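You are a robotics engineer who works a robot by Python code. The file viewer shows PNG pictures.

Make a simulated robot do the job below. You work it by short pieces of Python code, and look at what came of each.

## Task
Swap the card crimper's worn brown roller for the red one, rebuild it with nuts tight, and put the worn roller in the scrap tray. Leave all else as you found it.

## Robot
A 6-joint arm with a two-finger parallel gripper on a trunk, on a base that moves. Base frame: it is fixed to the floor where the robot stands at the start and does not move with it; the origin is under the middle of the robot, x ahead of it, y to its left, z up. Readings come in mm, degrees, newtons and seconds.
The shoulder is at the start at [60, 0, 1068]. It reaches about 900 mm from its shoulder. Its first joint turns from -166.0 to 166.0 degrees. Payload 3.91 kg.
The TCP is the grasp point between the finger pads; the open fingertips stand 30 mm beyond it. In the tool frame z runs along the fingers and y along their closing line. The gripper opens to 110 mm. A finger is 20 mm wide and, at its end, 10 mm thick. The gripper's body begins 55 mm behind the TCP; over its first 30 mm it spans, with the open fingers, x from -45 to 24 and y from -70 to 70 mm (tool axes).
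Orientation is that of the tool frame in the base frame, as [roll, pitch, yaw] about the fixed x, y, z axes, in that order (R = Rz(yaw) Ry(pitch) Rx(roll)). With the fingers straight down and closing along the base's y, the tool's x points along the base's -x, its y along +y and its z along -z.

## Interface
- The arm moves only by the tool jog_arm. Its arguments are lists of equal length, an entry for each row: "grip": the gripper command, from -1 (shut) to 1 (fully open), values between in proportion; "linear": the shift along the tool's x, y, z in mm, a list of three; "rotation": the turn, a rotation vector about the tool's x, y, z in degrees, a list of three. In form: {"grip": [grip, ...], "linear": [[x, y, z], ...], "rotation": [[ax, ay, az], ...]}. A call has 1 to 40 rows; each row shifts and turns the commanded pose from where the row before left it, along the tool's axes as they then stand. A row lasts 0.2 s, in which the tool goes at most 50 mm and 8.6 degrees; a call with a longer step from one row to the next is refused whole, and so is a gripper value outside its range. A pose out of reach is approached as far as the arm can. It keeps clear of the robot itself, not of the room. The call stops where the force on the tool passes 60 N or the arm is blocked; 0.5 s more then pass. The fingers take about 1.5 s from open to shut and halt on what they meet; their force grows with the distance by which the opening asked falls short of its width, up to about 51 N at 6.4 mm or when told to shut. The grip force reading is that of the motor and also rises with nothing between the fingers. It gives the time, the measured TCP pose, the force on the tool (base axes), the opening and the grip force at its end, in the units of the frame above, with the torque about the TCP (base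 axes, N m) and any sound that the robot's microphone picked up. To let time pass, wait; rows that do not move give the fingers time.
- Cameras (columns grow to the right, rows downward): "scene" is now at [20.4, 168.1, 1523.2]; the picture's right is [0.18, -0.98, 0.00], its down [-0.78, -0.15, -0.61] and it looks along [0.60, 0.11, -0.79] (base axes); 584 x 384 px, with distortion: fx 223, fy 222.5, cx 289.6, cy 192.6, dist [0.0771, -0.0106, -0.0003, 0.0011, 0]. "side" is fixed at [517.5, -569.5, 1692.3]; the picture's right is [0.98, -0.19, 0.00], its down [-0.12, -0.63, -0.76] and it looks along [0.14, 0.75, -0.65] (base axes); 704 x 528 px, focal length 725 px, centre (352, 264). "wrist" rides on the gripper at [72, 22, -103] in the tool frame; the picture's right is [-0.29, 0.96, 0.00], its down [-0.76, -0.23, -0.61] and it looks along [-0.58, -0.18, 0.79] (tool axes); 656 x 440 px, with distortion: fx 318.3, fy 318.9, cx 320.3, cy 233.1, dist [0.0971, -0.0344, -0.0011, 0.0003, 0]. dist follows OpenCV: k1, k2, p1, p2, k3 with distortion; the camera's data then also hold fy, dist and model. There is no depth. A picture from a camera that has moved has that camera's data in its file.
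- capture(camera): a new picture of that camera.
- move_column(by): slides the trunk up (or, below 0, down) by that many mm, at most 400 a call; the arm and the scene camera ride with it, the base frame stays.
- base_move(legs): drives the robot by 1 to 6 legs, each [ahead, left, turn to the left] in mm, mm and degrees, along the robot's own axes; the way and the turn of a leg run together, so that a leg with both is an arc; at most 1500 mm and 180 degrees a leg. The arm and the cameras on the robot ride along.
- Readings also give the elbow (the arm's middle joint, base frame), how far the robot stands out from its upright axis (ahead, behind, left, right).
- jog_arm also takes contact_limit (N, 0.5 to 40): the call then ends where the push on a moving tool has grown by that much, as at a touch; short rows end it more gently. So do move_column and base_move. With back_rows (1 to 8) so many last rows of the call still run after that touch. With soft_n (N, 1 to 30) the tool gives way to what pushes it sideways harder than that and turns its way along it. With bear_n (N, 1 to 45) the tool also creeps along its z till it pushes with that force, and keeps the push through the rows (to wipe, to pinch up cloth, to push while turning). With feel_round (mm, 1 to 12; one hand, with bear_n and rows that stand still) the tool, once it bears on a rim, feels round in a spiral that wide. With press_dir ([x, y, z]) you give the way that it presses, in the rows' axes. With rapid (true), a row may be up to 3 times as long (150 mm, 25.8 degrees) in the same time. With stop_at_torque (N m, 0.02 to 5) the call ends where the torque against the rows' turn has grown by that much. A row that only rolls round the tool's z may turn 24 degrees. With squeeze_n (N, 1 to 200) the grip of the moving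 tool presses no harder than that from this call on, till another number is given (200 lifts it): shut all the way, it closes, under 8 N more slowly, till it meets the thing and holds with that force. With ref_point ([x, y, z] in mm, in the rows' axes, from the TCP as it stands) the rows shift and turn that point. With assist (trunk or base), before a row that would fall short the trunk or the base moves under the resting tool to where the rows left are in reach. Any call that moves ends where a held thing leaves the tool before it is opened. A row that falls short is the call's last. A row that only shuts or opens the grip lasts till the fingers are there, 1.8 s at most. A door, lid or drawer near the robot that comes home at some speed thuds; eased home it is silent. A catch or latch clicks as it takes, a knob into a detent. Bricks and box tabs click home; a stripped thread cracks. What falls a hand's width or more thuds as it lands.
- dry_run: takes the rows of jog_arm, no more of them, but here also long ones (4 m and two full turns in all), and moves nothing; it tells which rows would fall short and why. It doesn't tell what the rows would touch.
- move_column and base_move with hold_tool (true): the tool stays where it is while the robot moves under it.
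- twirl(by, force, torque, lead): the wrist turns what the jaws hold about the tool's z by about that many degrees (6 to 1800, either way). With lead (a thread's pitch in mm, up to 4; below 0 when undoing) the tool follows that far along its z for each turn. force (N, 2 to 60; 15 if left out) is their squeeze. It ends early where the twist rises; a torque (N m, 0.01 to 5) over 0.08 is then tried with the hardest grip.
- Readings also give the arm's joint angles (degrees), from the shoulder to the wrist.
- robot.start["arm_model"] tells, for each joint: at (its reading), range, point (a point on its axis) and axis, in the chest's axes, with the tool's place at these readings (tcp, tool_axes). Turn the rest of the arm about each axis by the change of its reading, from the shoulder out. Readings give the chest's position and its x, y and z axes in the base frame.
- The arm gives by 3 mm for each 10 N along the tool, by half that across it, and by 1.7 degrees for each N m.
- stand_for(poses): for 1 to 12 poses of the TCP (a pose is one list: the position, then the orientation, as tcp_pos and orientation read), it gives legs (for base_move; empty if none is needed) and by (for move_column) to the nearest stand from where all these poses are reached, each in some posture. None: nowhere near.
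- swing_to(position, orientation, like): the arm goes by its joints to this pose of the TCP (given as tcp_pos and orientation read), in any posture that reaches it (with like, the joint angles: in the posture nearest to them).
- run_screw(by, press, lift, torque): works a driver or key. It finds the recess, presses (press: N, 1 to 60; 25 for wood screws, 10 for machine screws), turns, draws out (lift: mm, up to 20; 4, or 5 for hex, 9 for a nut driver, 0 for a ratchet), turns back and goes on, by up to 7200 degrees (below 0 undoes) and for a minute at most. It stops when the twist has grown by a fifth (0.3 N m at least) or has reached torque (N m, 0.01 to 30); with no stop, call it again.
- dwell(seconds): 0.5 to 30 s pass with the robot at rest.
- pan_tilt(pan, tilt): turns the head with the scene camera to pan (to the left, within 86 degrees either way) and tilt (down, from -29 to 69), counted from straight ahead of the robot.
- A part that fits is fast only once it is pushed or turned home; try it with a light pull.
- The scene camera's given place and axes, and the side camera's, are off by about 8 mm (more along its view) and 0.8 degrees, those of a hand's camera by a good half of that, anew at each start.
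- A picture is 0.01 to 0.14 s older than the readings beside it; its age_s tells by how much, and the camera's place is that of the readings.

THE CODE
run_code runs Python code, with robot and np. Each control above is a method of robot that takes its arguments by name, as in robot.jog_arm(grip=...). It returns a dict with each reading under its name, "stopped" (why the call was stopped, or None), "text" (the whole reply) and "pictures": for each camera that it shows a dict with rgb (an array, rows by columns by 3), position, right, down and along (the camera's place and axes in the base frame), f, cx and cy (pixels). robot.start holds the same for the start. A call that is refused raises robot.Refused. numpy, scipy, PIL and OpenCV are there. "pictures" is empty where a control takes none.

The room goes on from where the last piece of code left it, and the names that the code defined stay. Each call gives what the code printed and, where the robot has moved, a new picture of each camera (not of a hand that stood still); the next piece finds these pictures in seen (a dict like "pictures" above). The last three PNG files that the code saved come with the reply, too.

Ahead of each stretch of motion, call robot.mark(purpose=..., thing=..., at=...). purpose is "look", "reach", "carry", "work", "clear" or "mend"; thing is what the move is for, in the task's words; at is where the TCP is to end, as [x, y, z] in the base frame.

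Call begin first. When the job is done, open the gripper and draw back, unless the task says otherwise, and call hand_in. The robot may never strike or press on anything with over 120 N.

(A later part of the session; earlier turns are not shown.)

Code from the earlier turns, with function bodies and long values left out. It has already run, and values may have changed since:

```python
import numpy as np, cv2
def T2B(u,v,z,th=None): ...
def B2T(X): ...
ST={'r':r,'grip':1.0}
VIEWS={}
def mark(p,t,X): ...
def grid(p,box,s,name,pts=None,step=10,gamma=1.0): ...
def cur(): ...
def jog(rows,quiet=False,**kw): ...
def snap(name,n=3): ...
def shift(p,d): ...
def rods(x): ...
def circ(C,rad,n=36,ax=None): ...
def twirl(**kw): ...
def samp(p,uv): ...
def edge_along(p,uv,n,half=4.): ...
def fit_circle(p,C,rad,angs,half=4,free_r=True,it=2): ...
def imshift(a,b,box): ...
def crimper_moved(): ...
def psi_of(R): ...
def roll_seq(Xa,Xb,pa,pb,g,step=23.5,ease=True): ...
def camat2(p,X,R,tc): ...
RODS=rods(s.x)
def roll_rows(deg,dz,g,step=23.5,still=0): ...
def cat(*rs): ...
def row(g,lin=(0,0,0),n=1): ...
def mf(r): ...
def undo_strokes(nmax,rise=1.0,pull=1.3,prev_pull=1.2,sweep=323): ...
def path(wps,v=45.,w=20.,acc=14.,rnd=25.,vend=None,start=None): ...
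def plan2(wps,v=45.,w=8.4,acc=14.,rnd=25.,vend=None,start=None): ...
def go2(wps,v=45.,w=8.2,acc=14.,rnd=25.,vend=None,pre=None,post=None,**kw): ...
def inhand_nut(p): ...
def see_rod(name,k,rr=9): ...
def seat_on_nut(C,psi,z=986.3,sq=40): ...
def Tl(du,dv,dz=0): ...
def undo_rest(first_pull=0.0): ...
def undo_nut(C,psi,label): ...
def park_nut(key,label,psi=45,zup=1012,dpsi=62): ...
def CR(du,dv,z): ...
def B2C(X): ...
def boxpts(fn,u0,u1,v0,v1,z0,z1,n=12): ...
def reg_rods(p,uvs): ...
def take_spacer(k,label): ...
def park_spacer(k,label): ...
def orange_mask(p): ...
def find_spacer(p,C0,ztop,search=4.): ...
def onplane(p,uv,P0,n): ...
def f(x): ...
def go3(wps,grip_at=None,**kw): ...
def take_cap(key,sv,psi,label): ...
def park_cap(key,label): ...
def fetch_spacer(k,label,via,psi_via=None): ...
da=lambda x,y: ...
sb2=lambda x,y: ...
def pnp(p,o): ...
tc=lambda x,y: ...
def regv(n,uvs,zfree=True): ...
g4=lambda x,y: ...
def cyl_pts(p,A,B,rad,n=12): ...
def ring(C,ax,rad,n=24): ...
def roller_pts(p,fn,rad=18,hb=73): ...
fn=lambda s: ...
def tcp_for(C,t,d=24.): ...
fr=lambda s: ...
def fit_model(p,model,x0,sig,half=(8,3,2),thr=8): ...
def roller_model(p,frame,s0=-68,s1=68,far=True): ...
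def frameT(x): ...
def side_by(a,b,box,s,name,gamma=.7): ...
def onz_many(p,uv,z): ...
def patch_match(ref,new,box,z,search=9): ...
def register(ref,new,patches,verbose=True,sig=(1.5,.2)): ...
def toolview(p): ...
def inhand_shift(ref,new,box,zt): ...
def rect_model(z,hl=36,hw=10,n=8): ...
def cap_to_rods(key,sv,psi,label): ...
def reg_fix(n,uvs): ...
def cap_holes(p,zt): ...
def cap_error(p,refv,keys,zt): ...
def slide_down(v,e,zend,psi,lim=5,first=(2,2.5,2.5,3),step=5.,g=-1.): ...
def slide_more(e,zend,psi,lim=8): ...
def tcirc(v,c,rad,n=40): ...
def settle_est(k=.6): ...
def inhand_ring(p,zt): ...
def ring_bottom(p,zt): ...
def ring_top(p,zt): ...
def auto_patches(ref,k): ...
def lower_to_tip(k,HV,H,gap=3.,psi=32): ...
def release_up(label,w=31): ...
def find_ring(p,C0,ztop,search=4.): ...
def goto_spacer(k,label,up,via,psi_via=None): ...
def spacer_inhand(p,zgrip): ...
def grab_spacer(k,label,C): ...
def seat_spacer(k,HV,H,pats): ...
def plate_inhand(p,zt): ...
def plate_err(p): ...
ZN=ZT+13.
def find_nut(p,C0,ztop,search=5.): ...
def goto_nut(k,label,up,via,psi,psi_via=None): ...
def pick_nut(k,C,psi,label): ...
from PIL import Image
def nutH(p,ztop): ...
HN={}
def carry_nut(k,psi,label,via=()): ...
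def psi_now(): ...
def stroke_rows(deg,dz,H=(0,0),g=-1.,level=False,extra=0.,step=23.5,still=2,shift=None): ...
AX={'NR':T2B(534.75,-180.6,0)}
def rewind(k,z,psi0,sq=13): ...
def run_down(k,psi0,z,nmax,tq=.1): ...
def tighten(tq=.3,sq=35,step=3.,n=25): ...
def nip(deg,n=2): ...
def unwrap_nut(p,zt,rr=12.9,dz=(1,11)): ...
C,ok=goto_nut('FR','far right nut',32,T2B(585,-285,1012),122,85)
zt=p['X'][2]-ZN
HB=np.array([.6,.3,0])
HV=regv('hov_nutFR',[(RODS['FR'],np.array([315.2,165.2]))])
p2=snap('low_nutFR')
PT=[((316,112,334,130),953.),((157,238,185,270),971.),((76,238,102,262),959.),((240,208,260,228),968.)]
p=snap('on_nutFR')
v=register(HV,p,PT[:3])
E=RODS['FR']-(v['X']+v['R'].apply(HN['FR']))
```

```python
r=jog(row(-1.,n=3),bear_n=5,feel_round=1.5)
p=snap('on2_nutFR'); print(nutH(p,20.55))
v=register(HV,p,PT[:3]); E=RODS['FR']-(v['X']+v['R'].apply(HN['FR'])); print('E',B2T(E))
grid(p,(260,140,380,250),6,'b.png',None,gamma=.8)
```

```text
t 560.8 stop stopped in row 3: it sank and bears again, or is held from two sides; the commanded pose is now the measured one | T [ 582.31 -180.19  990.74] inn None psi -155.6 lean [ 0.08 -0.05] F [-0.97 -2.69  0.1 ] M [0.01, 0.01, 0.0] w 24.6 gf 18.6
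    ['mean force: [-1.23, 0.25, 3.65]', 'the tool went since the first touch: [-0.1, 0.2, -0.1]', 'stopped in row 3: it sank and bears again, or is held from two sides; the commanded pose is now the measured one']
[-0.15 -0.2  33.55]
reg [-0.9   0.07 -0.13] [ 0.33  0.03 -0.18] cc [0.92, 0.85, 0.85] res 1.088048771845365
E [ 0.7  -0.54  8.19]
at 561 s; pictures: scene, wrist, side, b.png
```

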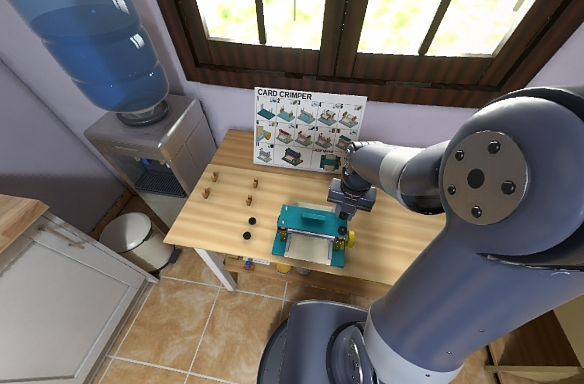

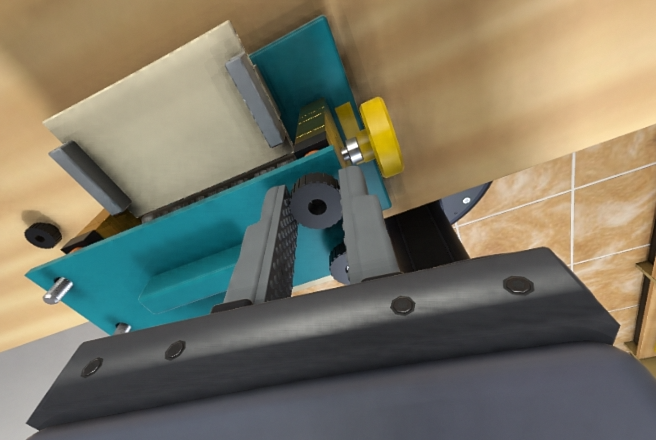

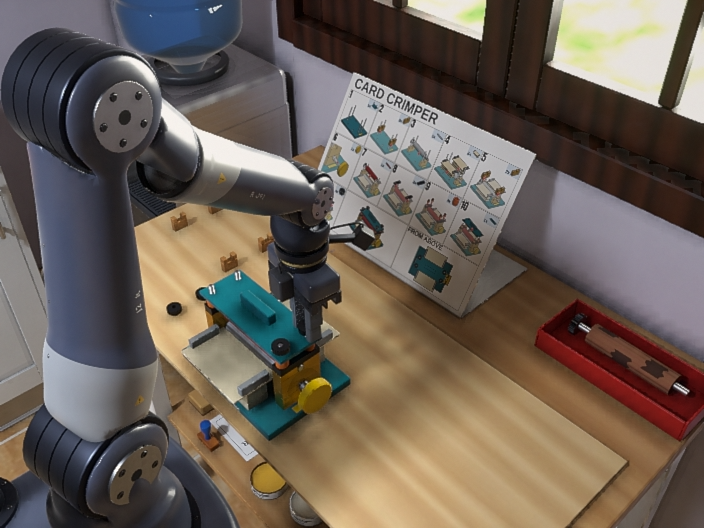

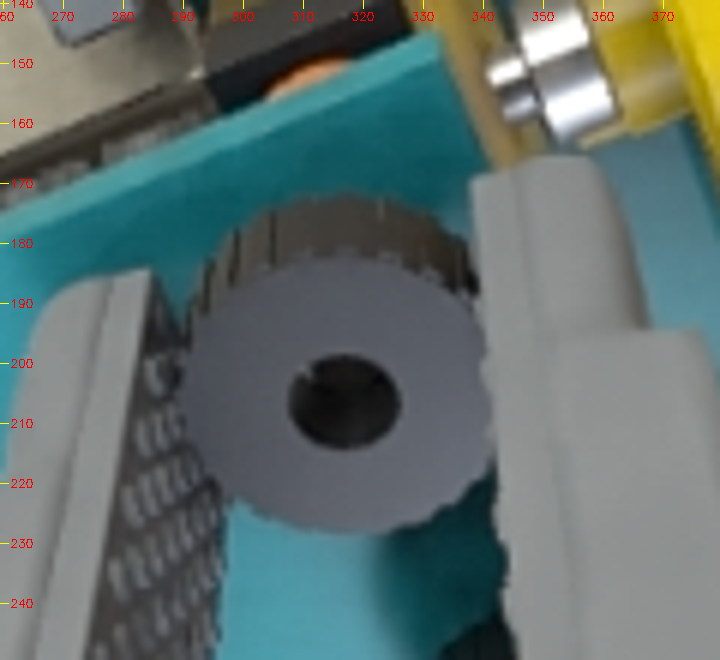

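```python
def first_stroke(k,label,H):
    mark('work',label,np.r_[RODS[k][:2],986.])
    r=jog(stroke_rows(323,-1.1,H,level=True,extra=.6),stop_at_torque=.25,squeeze_n=15)
    X,R=cur(); c=X+R.apply([H[0],H[1],0]); c[:2]+=.15*np.array(r.get('mean force',r['ft_force']))[:2]
    AX[k]=(c+RODS[k])/2; print('axis',B2T(c),B2T(RODS[k]),r['joint angles']); return r
r=first_stroke('FR','far right nut',(.4,0))
p=snap('s1_nutFR')
if not r['stopped'] and np.linalg.norm(mf(r))<9:
    r,zN=run_down('FR',205,989.8,4)
p=snap('s5_nutFR')
tiles=[np.array(Image.fromarray(VIEWS[n]['rgb'][165:235,280:350]).resize((420,420),Image.BICUBIC)) for n in ['on2_nutFR','s1_nutFR','s5_nutFR']]
Image.fromarray(np.hstack(tiles)).save('a.png')
```

```text
t 564.4 stop None | T [ 582.65 -180.66  990.24] inn [ 0.27 -0.21  1.24] psi -118.6 lean [ 0.02 -0.26] F [-2.02 -0.03  1.  ] M [-0.04, -0.13, -0.04] w 24.2 gf 18.0
    ['mean force: [-0.16, -2.53, 0.75]']
axis [ 582.77 -180.77  990.24] [ 582.95 -180.65  965.25] [-11.6, 18.7, 0.0, 108.5, -0.3, 52.7, 162.1]
t 569.4 stop None | T [ 582.21 -180.71  989.36] inn [-0.67 -0.   -0.45] psi -154.9 lean [0.03 0.04] F [-0.9  -2.39  0.3 ] M [0.01, 0.01, 0.02] w 24.6 gf 13.7
    ['mean force: [0.46, -1.64, 0.98]']
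t 572.9 stop None | T [ 582.59 -180.83  987.34] inn [ 0.39 -0.12 -0.93] psi -117.9 lean [-0.01 -0.04] F [ 1.26 -2.32 -0.7 ] M [0.06, -0.04, 0.0] w 24.6 gf 13.8
    ['mean force: [2.1, -0.14, 0.1]']
   psi -117.9 z 988.68 Mz 0.0 None
t 577.9 stop None | T [ 582.49 -181.24  989.14] inn [-0.39 -0.55  0.47] psi -154.7 lean [ 0.15 -0.2 ] F [-1.75 -2.8   0.  ] M [-0.01, -0.03, 0.01] w 25.4 gf 8.1
    ['mean force: [0.1, -2.5, -0.06]']
t 581.5 stop None | T [ 583.66 -180.17  988.42] inn [1.21 1.1  0.41] psi -118.1 lean [-0.19 -0.01] F [-1.93 -2.33  0.8 ] M [-0.02, 0.03, 0.02] w 25.5 gf 8.4
    ['mean force: [-0.11, -2.56, 0.94]']
   psi -118.1 z 987.56 Mz 0.02 None
t 586.4 stop None | T [ 582.92 -180.07  987.99] inn [0.06 0.64 0.43] psi -154.6 lean [0.28 0.04] F [1.64 1.69 1.4 ] M [0.1, -0.05, 0.03] w 25.2 gf 12.8
    ['mean force: [0.0, 2.07, 1.0]']
t 589.9 stop None | T [ 583.06 -181.3   985.87] inn [ 0.13 -1.27 -1.02] psi -118.1 lean [0.18 0.27] F [0.96 1.17 0.8 ] M [0.07, 0.07, 0.02] w 25.2 gf 12.9
    ['mean force: [-0.08, 2.57, 1.14]']
   psi -118.1 z 986.44 Mz 0.02 None
t 595.1 stop None | T [ 582.49 -181.08  985.52] inn [-0.38 -0.36 -0.92] psi -154.5 lean [ 0.36 -0.06] F [1.63 2.05 1.3 ] M [0.1, 0.08, 0.0] w 24.6 gf 12.5
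    ['mean force: [0.26, 2.41, 1.42]']
t 597.3 stop stopped in row 9: the torque grew by the amount asked; the commanded pose is now the measured one | T [ 582.3  -180.71  985.74] inn None psi 45.4 lean [-0.01  0.1 ] F [-1.46  1.62  0.5 ] M [0.05, 0.03, -0.1] w 24.7 gf 12.2
    ['stopped in row 9: the torque grew by the amount asked; the commanded pose is now the measured one']
   psi 45.4 z 985.89 Mz -0.1 None
at 597 s; pictures: scene, wrist, side, a.png
```

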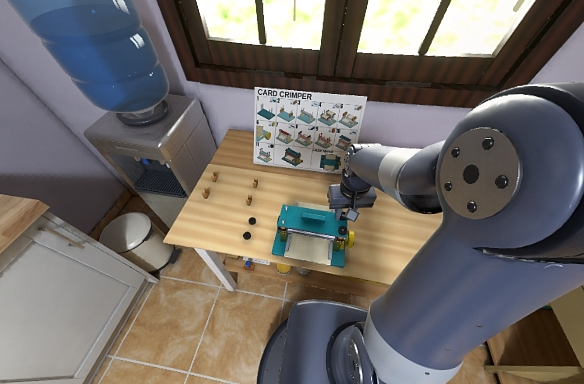

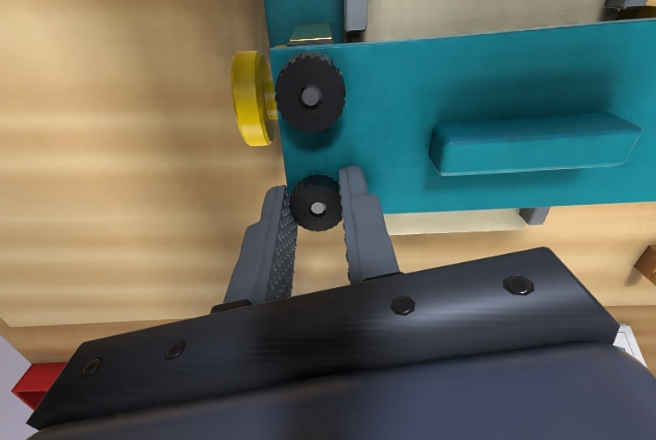

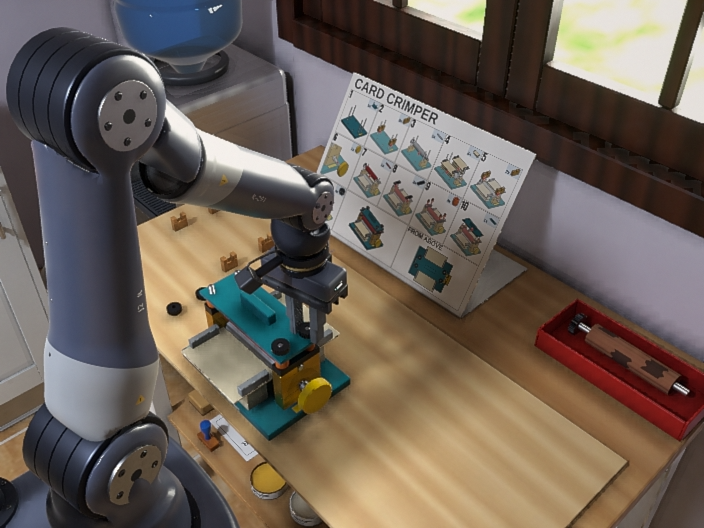

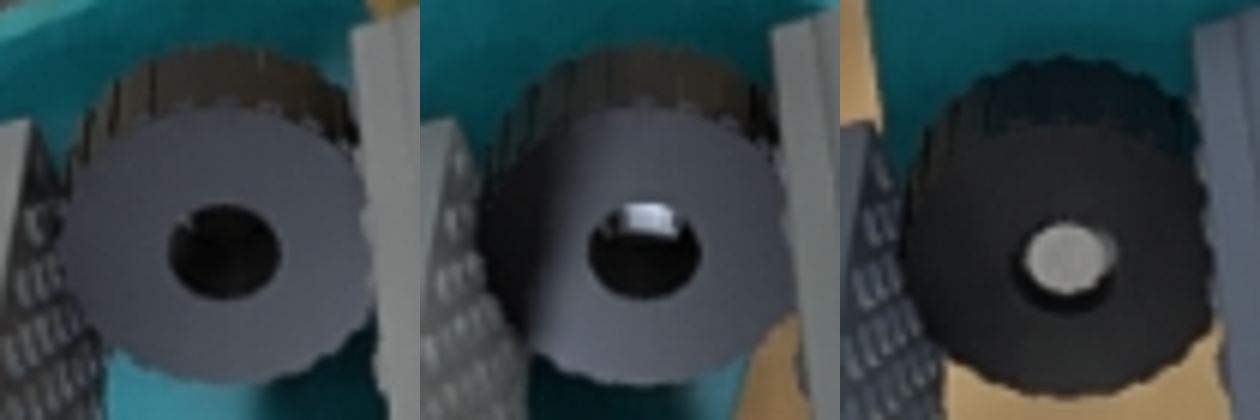

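```python
def snug(deg=34):
    p0=psi_now(); st=np.array([6,7,7,6,4,3,1.5]); st=st*deg/st.sum()
    rows=cat(cat(row(-1.,n=1),dict(grip=[-1.]*7,linear=[[0.,0.,0.]]*7,rotation=[[0.,0.,float(a)] for a in st])),row(-1.,n=1))
    r=jog(rows,stop_at_torque=.7,squeeze_n=35); print('turned',round(p0-psi_now(),1),'Mz',r['moment'][2],[k for k in r if 'sound' in k]); return r
r=snug()
p=snap('t_nutFR',5)
tiles=[np.array(Image.fromarray(VIEWS[n]['rgb'][165:235,280:350]).resize((490,490),Image.BICUBIC)) for n in ['s5_nutFR','t_nutFR']]
im=np.hstack(tiles).astype(float); Image.fromarray(np.clip(255*(im/110.)**.8,0,255).astype(np.uint8)).save('a.png')
```

```text
t 600.2 stop None | T [ 582.77 -180.41  984.84] inn [ 0.47  0.3  -0.9 ] psi 12.1 lean [ 0.12 -0.2 ] F [-1.58 -1.96  0.7 ] M [0.09, 0.02, 0.18] w 24.6 gf 30.8
turned 33.3 Mz 0.18 []
at 600 s; pictures: scene, wrist, side, a.png
```

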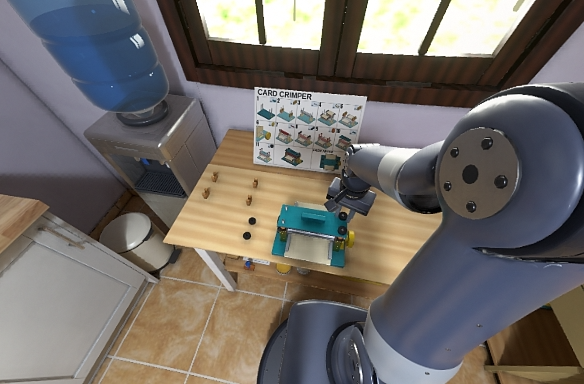

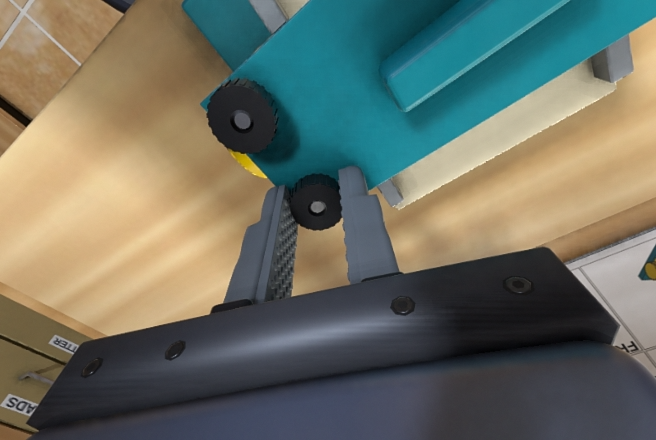

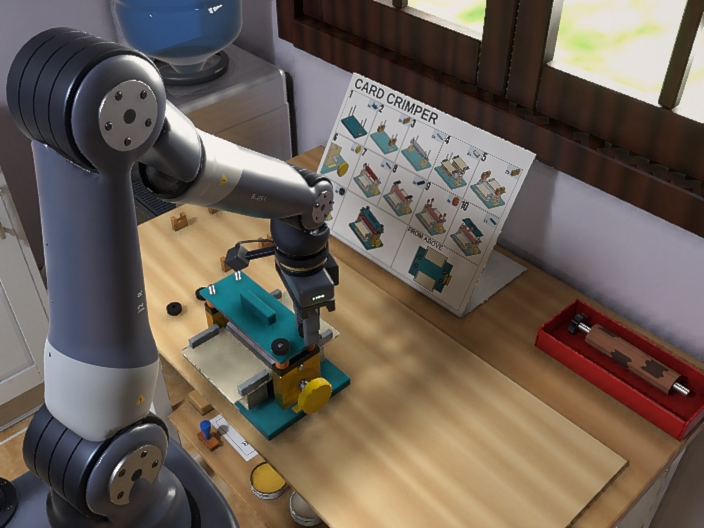

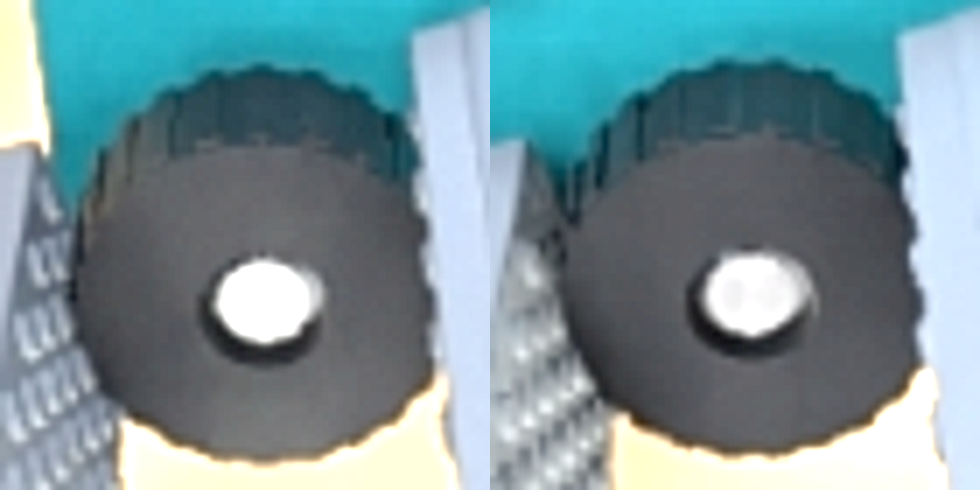

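```python
r=nip(9)
p=snap('t2_nutFR',5)
tiles=[np.array(Image.fromarray(VIEWS[n]['rgb'][165:235,280:350]).resize((490,490),Image.BICUBIC)) for n in ['s5_nutFR','t_nutFR','t2_nutFR']]
im=np.hstack(tiles).astype(float); Image.fromarray(np.clip(255*(im/110.)**.8,0,255).astype(np.uint8)).save('a.png')
```

```text
t 601.0 stop None | T [ 582.62 -180.21  985.09] inn [-0.28  0.37  0.46] psi 3.1 lean [ 0.07 -0.14] F [ 1.35 -1.43  0.5 ] M [-0.01, 0.01, 0.21] w 24.9 gf 32.0
nip 9.0 Mz 0.21
at 601 s; pictures: scene, wrist, side, a.png
```

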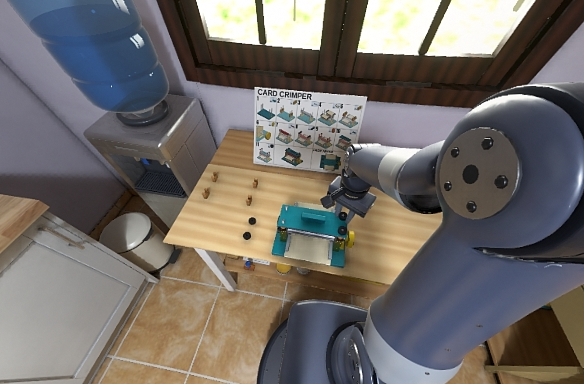

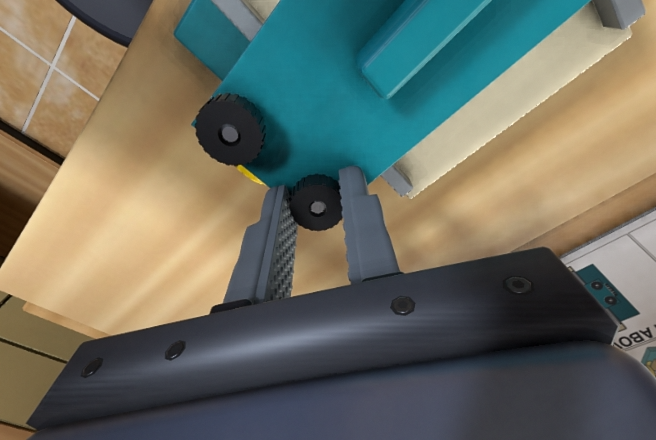

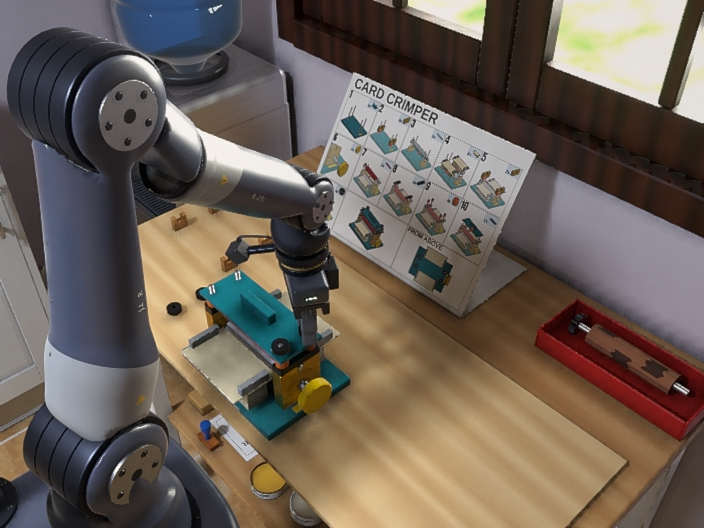

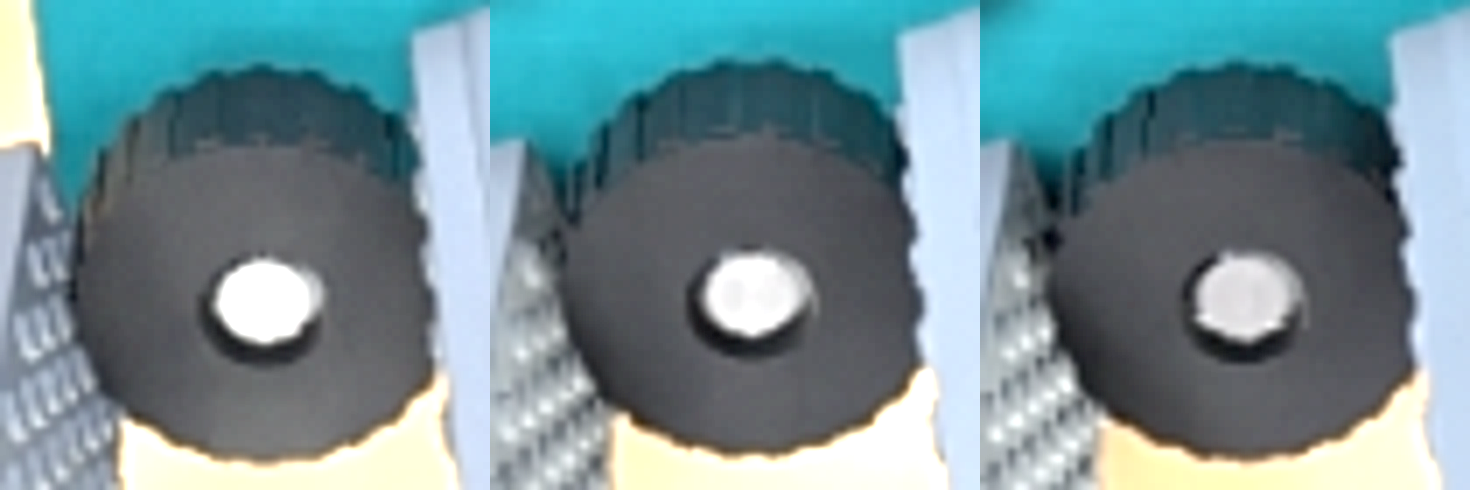

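```python
r=tighten(tq=.2,sq=45,step=1.5,n=14)
p=snap('t3_nutFR',5)
tiles=[np.array(Image.fromarray(VIEWS[n]['rgb'][165:235,280:350]).resize((490,490),Image.BICUBIC)) for n in ['t_nutFR','t2_nutFR','t3_nutFR']]
im=np.hstack(tiles).astype(float); Image.fromarray(np.clip(255*(im/110.)**.8,0,255).astype(np.uint8)).save('a.png')
```

```text
t 604.6 stop stopped in row 15: the torque grew by the amount asked; the commanded pose is now the measured one | T [ 582.98 -180.47  985.41] inn None psi -15.4 lean [-0.03 -0.2 ] F [-1.19 -2.09  2.2 ] M [-0.07, 0.04, -0.1] w 24.2 gf 37.9
    ['stopped in row 15: the torque grew by the amount asked; the commanded pose is now the measured one']
turned 18.5 Mz -0.1 []
at 605 s; pictures: scene, wrist, side, a.png
```

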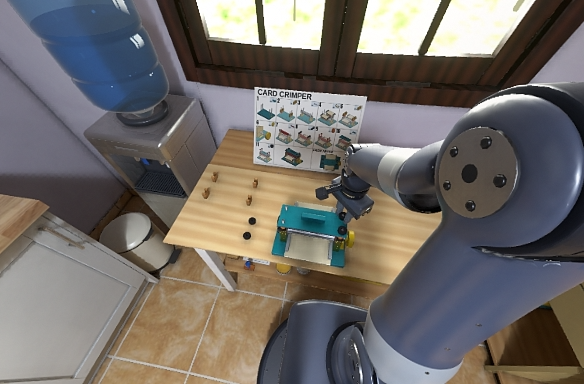

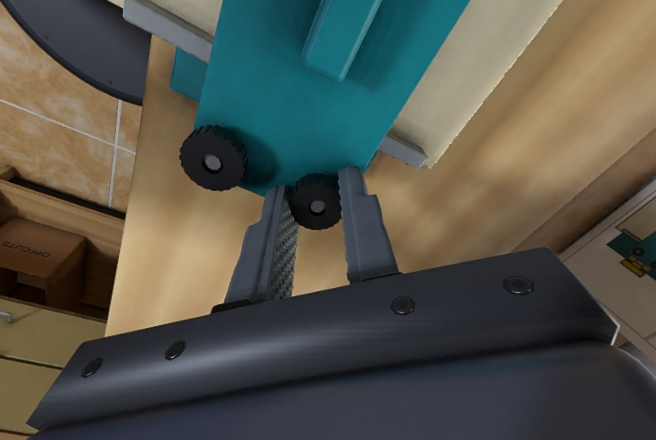

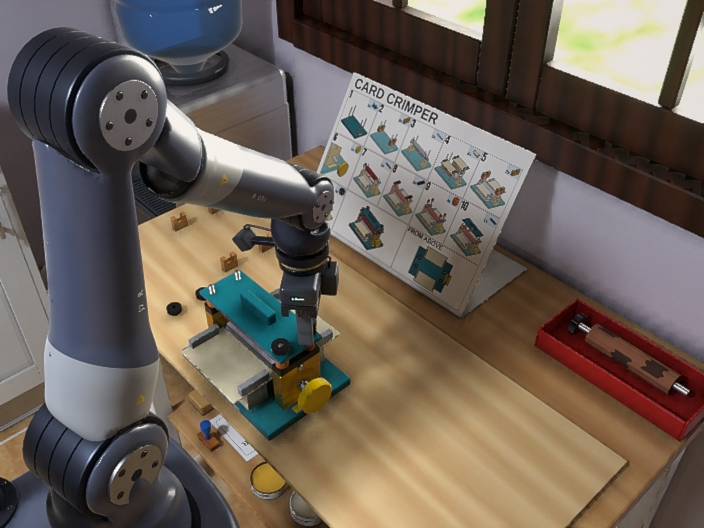

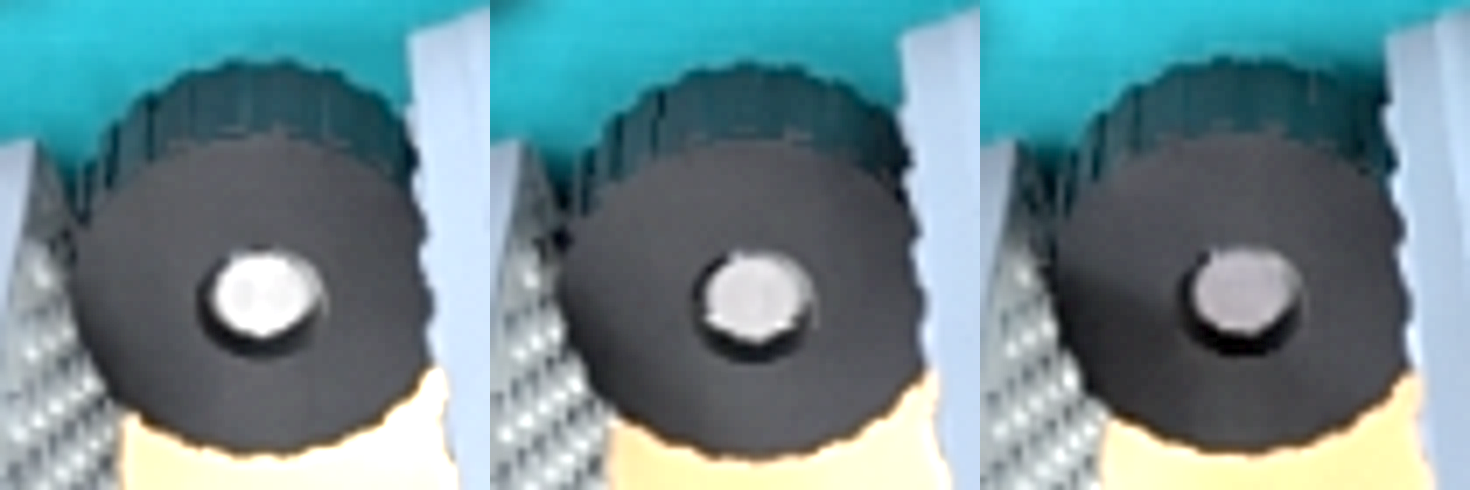

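```python
r=nip(5)
p=snap('t4_nutFR',5)
tiles=[np.array(Image.fromarray(VIEWS[n]['rgb'][165:235,280:350]).resize((490,490),Image.BICUBIC)) for n in ['t2_nutFR','t3_nutFR','t4_nutFR']]
im=np.hstack(tiles).astype(float); Image.fromarray(np.clip(255*(im/110.)**.8,0,255).astype(np.uint8)).save('a.png')
```

```text
t 605.7 stop None | T [ 583.52 -180.06  985.67] inn [0.54 0.41 0.26] psi -19.5 lean [ 0.08 -0.16] F [1.2  1.73 0.4 ] M [0.18, -0.1, 0.38] w 24.3 gf 38.5
nip 4.1 Mz 0.38
at 606 s; pictures: scene, wrist, side, a.png
```

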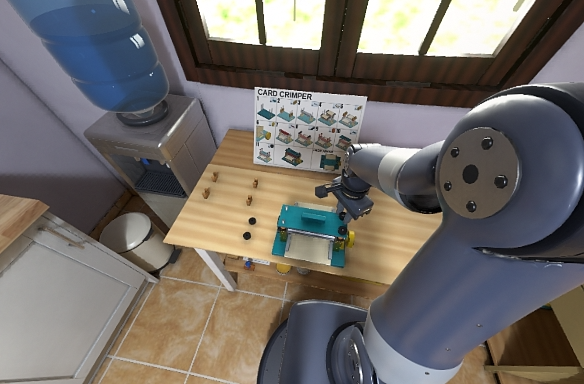

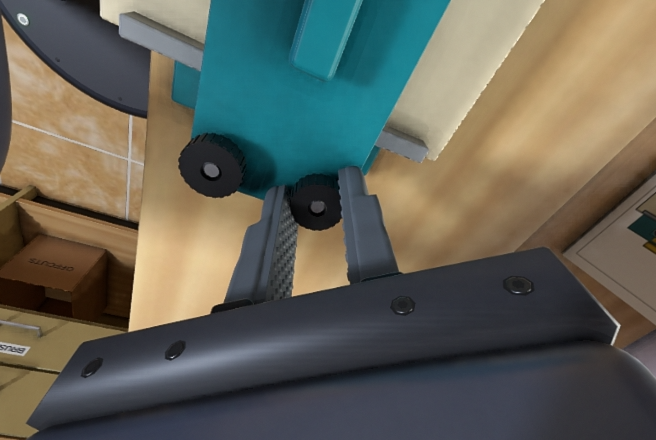

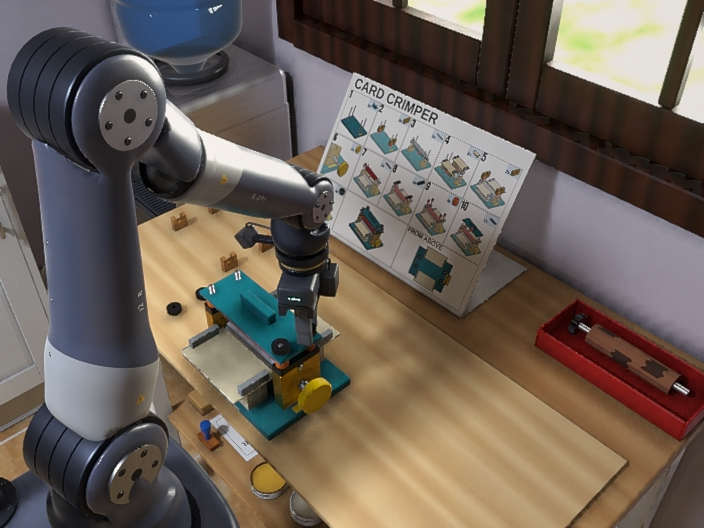

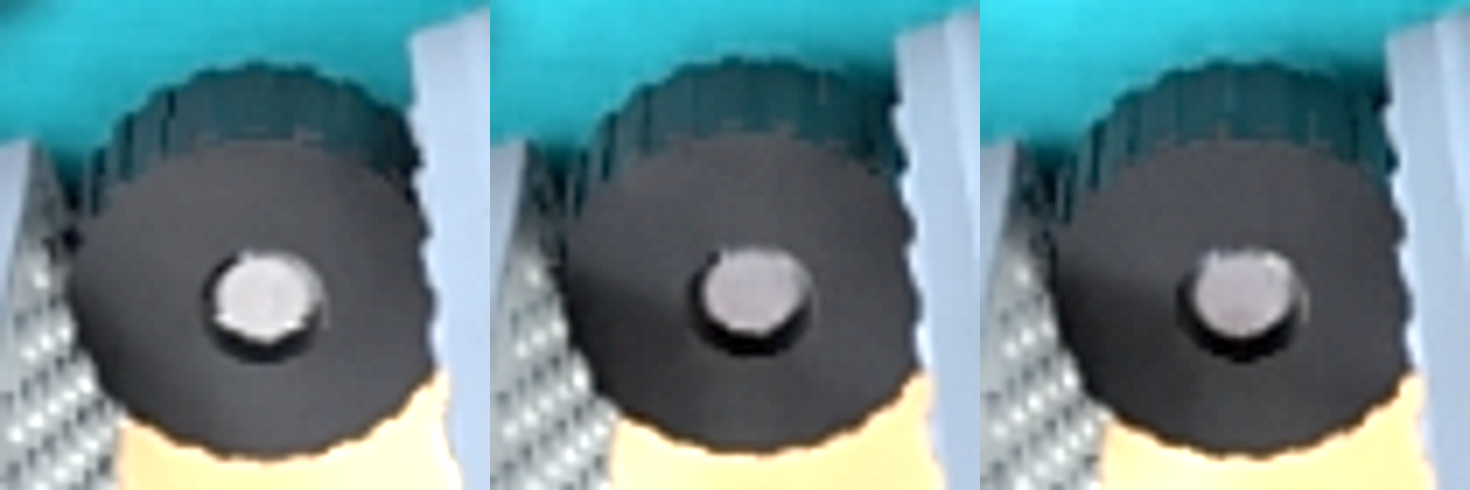

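```python
r=release_up('far right nut',38)
C,ok=goto_nut('FL','far left nut',34,T2B(586,75,1018),78,55); print(ok)
```

```text
t 610.7 stop None | T [586.99 113.91 889.28] inn [ 1.94 -0.93 -0.08] psi 77.6 lean [-0.23 -0.09] F [-0.15 -0.61 -0.6 ] M [0.01, 0.01, 0.0] w 38.5 gf 0.0
nut [584.21 113.65 840.3 ] [585.15 114.8  863.36] 12.787004137977483 0.12773789170947047 16.85165885582212
True
at 611 s; pictures: scene, wrist, side, b.png
```

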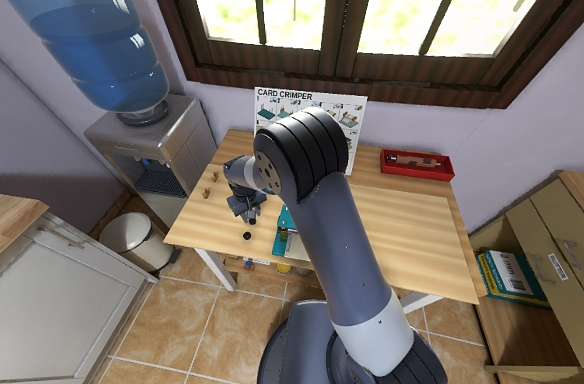

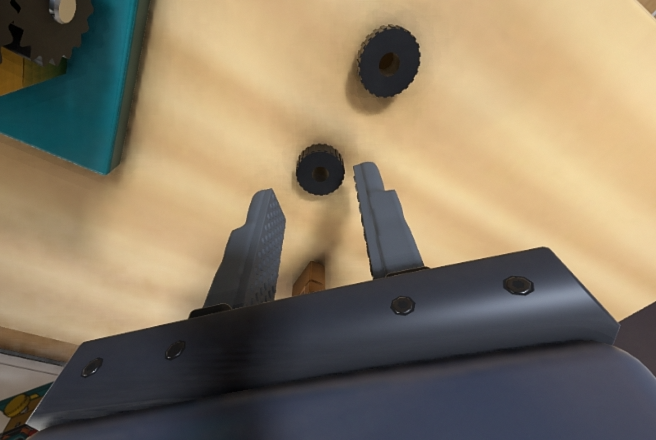

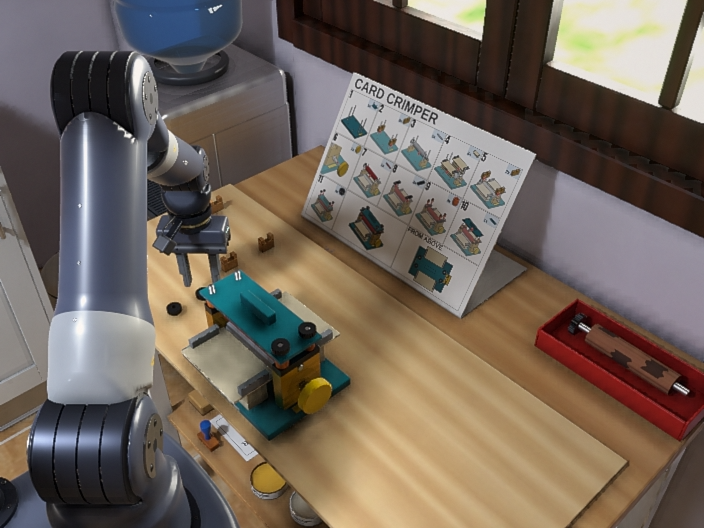

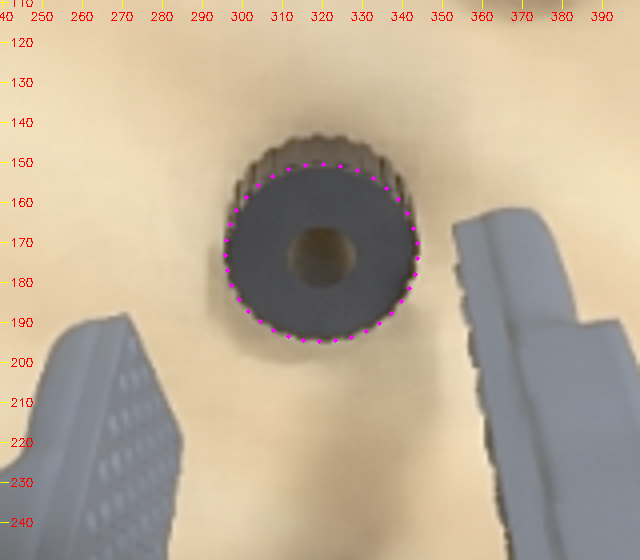

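```python
p=pick_nut('FL',C,78,'far left nut')
ztFL=p['X'][2]-ZN; HN['FL']=nutH(p,ztFL)+HB; print(HN['FL'],ST['r']['width'])
if 24<ST['r']['width']<26 and np.abs(HN['FL'][:2]).max()<3.2:
    p=carry_nut('FL',230,'far left nut',via=[(T2B(585,100,1035),160,None)])
    print(nutH(p,ztFL))
```

```text
t 611.9 stop None | T [584.19 113.32 860.35] inn [-0.04 -0.62 -0.86] psi 78.0 lean [ 0.14 -0.02] F [ 0.28 -0.88  0.  ] M [-0.01, 0.01, -0.03] w 38.5 gf 0.0
t 613.3 stop None | T [584.43 113.31 860.68] inn [ 0.62 -0.02  0.85] psi 78.1 lean [ 0.08 -0.01] F [-0.63 -0.43 -0.1 ] M [0.0, -0.02, 0.01] w 24.4 gf 19.1
    ['mean force: [0.1, -0.15, 0.07]']
[ 0.29 -0.32 33.38] 24.4
t 618.4 stop None | T [ 583.1   -11.87 1026.51] inn [-0.3  -0.8  -0.13] psi -129.8 lean [-0.07 -0.05] F [-0.16  0.69  0.  ] M [0.03, -0.02, 0.01] w 24.4 gf 19.0
[-35.4, 24.0, 0.0, 93.3, 0.1, 62.7, -162.9]
pred [315.74 166.6 ] blob [314.9  165.07]
[-0.31 -0.47 33.38]
at 618 s; pictures: scene, wrist, side, b.png
```

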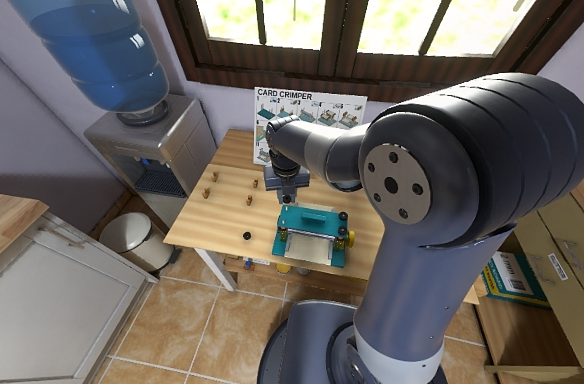

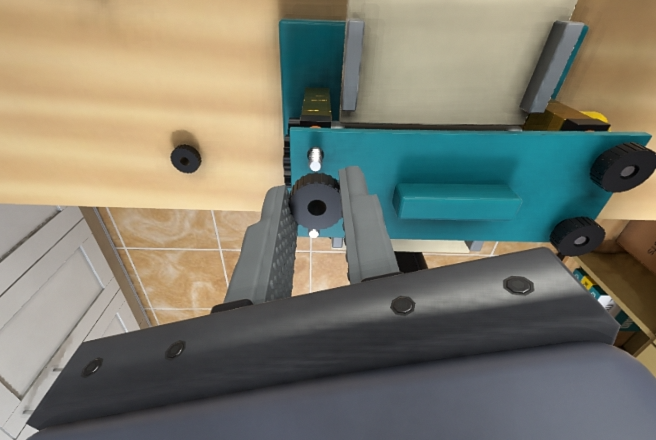

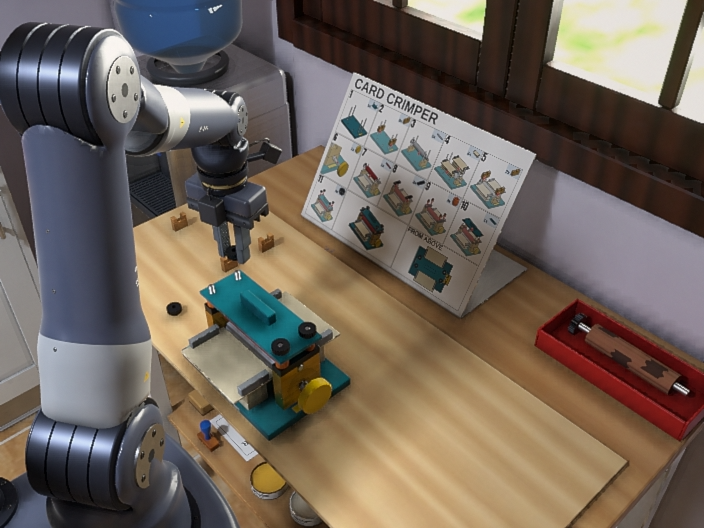

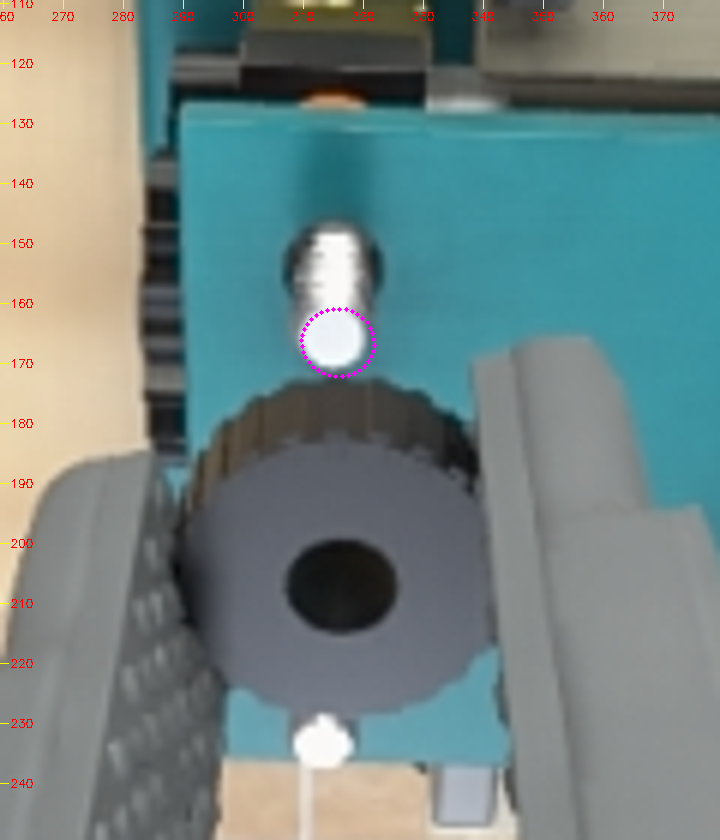

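```python
HB=np.array([1.,.6,0])
def seat_nut(k,psi,uv,PT,zt):
    HN[k]=nutH(VIEWS['hov_nut'+k],zt)+HB
    HV=regv('hov_nut'+k,[(RODS[k],np.array(uv))])
    r=lower_to_tip(k,HV,HN[k],3.5,psi)
    v=register(HV,snap('low_nut'+k),PT); E=RODS[k]-(v['X']+v['R'].apply(HN[k])); print('E',B2T(E))
    if not(np.linalg.norm(E[:2])<2.5 and -5.5<E[2]<-2): return HV,False
    r=slide_down(v,E,988.,psi,lim=4,first=(1,1.2,1.5,2,2))
    v=register(HV,snap('on_nut'+k),PT); E=RODS[k]-(v['X']+v['R'].apply(HN[k])); print('E',B2T(E))
    if E[2]<6.5 and np.linalg.norm(E[:2])<1.5:
        r=jog(row(-1.,n=3),bear_n=5,feel_round=1.5)
        v=register(HV,snap('on_nut'+k),PT); E=RODS[k]-(v['X']+v['R'].apply(HN[k])); print('E',B2T(E))
    p=VIEWS['on_nut'+k]; print(nutH(p,zt)); grid(p,(260,140,380,250),6,'b.png',None,gamma=.8)
    return HV,E[2]>6.5
PT=[((282,126,300,140),953.),((390,180,412,222),969.),((505,182,528,222),969.),((562,228,598,254),966.)]
HV,ok=seat_nut('FL',230,(314.9,165.8),PT,ztFL); print(ok)
```

```text
hov_nutFL [-0.36 -0.45  0.17] [-0.01  0.    0.  ] 0.03951607755595887
t 619.6 stop None | T [ 583.05  -10.35 1001.89] inn [ 0.34  0.87 -0.46] psi -130.0 lean [ 0.22 -0.  ] F [0.46 0.54 0.  ] M [0.0, 0.03, 0.0] w 24.4 gf 19.2
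reg [-0.79 -0.01  0.5 ] [0.18 0.14 0.2 ] cc [0.81, 0.89, 0.58, 0.96] res 0.3965183511413386
E [ 0.5  -0.58 -3.76]
t 621.8 stop stopped in row 8: the force on the tool changed by as much as was asked; the commanded pose now lies on the row's line, as far along as the tool got | T [583.9  -10.64 990.31] inn None psi -129.9 lean [-0.48  0.16] F [-2.22 -0.15 -2.3 ] M [-0.02, -0.01, 0.02] w 24.4 gf 19.4
    ["stopped in row 8: the force on the tool changed by as much as was asked; the commanded pose now lies on the row's line, as far along as the tool got"]
reg [-1.06 -0.25  0.83] [0.18 0.1  0.13] cc [0.64, 0.79, 0.46, 0.94] res 0.9378414095804146
E [ 0.3  -0.13  7.5 ]
[-0.45 -0.47 33.38]
True
at 622 s; pictures: scene, wrist, side, b.png
```

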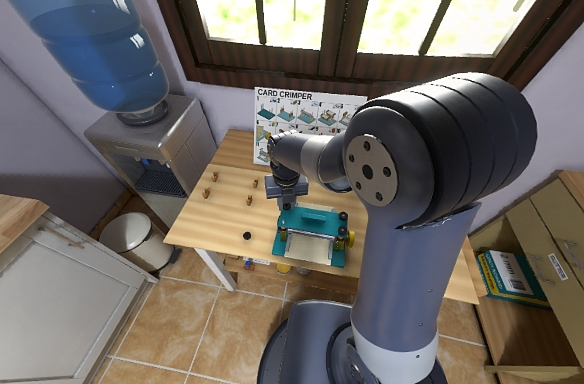

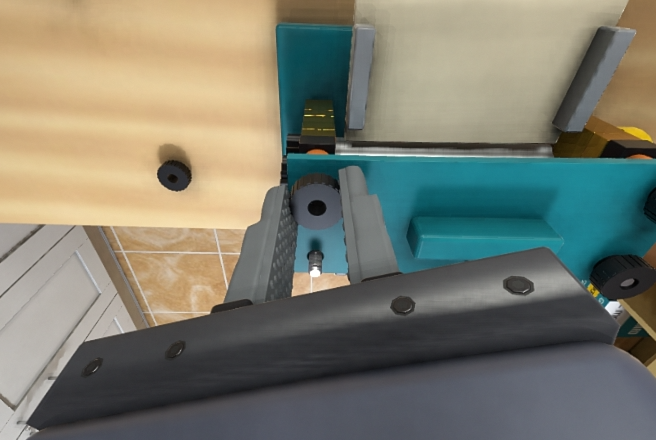

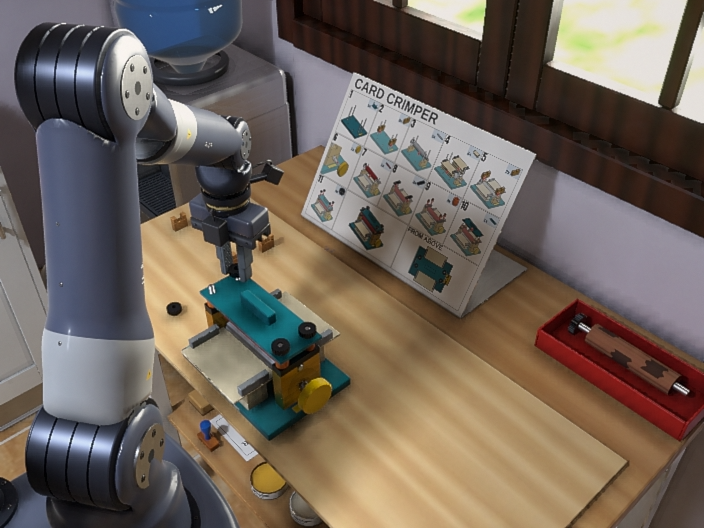

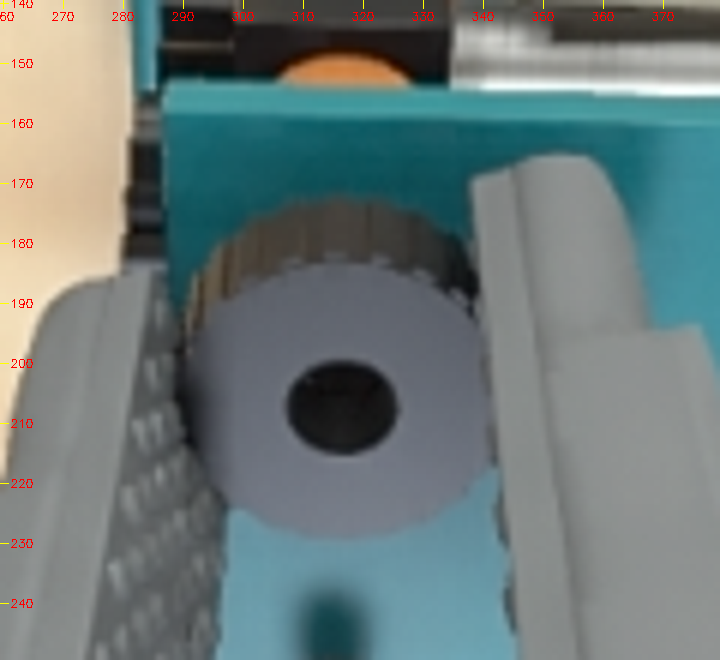

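```python
def first_stroke(k,label,H,extra=.6):
    mark('work',label,np.r_[RODS[k][:2],986.])
    r=jog(stroke_rows(323,-1.1,H,level=True,extra=extra),stop_at_torque=.25,squeeze_n=15)
    X,R=cur(); c=X+R.apply([H[0],H[1],0]); c[:2]+=.15*np.array(r.get('mean force',r['ft_force']))[:2]
    AX[k]=(c+RODS[k])/2; print('axis',B2T(c),B2T(RODS[k]),r['joint angles']); return r
def last_stroke(k,psi0,z):
    r=rewind(k,z,psi0,sq=45)
    st=[12,23.5,23.5,23.5,23.5,18,12,7,4]+[2.5]*28
    rows=dict(grip=[-1.]*len(st),linear=[[0.,0.,a*1.25/360] for a in st],rotation=[[0.,0.,float(a)] for a in st])
    r=jog(rows,stop_at_torque=.3); print('last',round(psi0-psi_now(),1),r['moment'][2]); return r
r=first_stroke('FL','far left nut',(.3,0),extra=1.3)
p=snap('s1_nutFL')
if not r['stopped'] and np.linalg.norm(mf(r))<9:
    r,zN=run_down('FL',230,989.8,3)
    if not r['stopped'] and np.linalg.norm(mf(r))<9: r=last_stroke('FL',230,986.8)
p=snap('s5_nutFL')
tiles=[np.array(Image.fromarray(VIEWS[n]['rgb'][165:235,280:350]).resize((420,420),Image.BICUBIC)) for n in ['on_nutFL','s1_nutFL','s5_nutFL']]
Image.fromarray(np.hstack(tiles)).save('a.png')
```

```text
t 625.4 stop None | T [583.49 -10.78 988.94] inn [-0.38 -0.04  1.06] psi -92.8 lean [0.13 0.14] F [-3.3  -0.18  2.6 ] M [-0.08, 0.0, 0.03] w 24.6 gf 16.1
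    ['mean force: [-3.02, -1.08, 3.8]']
axis [583.19 -10.43 988.94] [583.57 -10.71 965.25] [-35.4, 27.6, 0.0, 95.8, 0.1, 56.3, 160.0]
t 631.2 stop None | T [583.35 -10.49 988.75] inn [-0.03  0.09 -1.08] psi -130.2 lean [0.42 0.03] F [-2.43 -0.49  0.1 ] M [-0.04, 0.0, 0.03] w 25.3 gf 8.3
    ['mean force: [-1.22, -1.51, -0.24]']
t 634.7 stop None | T [583.29 -10.35 986.91] inn [-0.06  0.14 -0.74] psi -93.5 lean [0.21 0.36] F [-3.37  1.4   0.4 ] M [0.04, 0.05, 0.03] w 25.3 gf 9.0
    ['mean force: [-3.57, 1.03, -0.5]']
   psi -93.5 z 988.68 Mz 0.03 None
t 639.7 stop None | T [583.83 -10.62 989.78] inn [ 0.46 -0.05  1.13] psi -129.6 lean [0.14 0.05] F [1.39 0.9  1.7 ] M [0.06, 0.02, -0.01] w 25.3 gf 13.0
    ['mean force: [1.15, 1.55, 0.71]']
t 643.4 stop None | T [584.17 -10.88 987.27] inn [ 0.36 -0.27 -1.43] psi -92.7 lean [0.37 0.18] F [-1.75  0.03  0.7 ] M [-0.03, 0.12, 0.02] w 25.4 gf 13.0
    ['mean force: [-1.98, -0.89, 1.45]']
   psi -92.7 z 987.56 Mz 0.02 None
t 648.3 stop None | T [582.86 -10.31 988.63] inn [-0.54  0.27  1.1 ] psi -129.8 lean [ 0.22 -0.16] F [-2.26  0.35  1.  ] M [-0.02, -0.02, 0.03] w 25.1 gf 13.4
    ['mean force: [-1.68, -0.97, 1.62]']
t 651.8 stop None | T [583.53 -10.42 987.15] inn [ 0.69 -0.11 -0.36] psi -92.8 lean [ 0.63 -0.06] F [1.78 0.77 2.  ] M [0.04, 0.01, -0.03] w 24.6 gf 11.4
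    ['mean force: [0.91, 0.99, 1.59]']
   psi -92.8 z 986.44 Mz -0.03 None
t 656.6 stop None | T [582.27 -10.72 986.25] inn [-1.14 -0.15 -0.56] psi -130.1 lean [0.48 0.02] F [ 0.65 -2.17  0.7 ] M [0.06, -0.01, 0.04] w 24.3 gf 41.3
    ['mean force: [2.46, -1.0, -0.28]']
t 663.8 stop stopped in row 22: the torque grew by the amount asked; the commanded pose is now the measured one | T [583.68  -9.9  985.19] inn None psi 52.0 lean [ 0.51 -0.04] F [ 1.18 -1.32 -0.1 ] M [0.18, 0.11, -0.06] w 24.3 gf 41.0
    ['stopped in row 22: the torque grew by the amount asked; the commanded pose is now the measured one']
last 178.0 -0.06
at 664 s; pictures: scene, wrist, side, a.png
```

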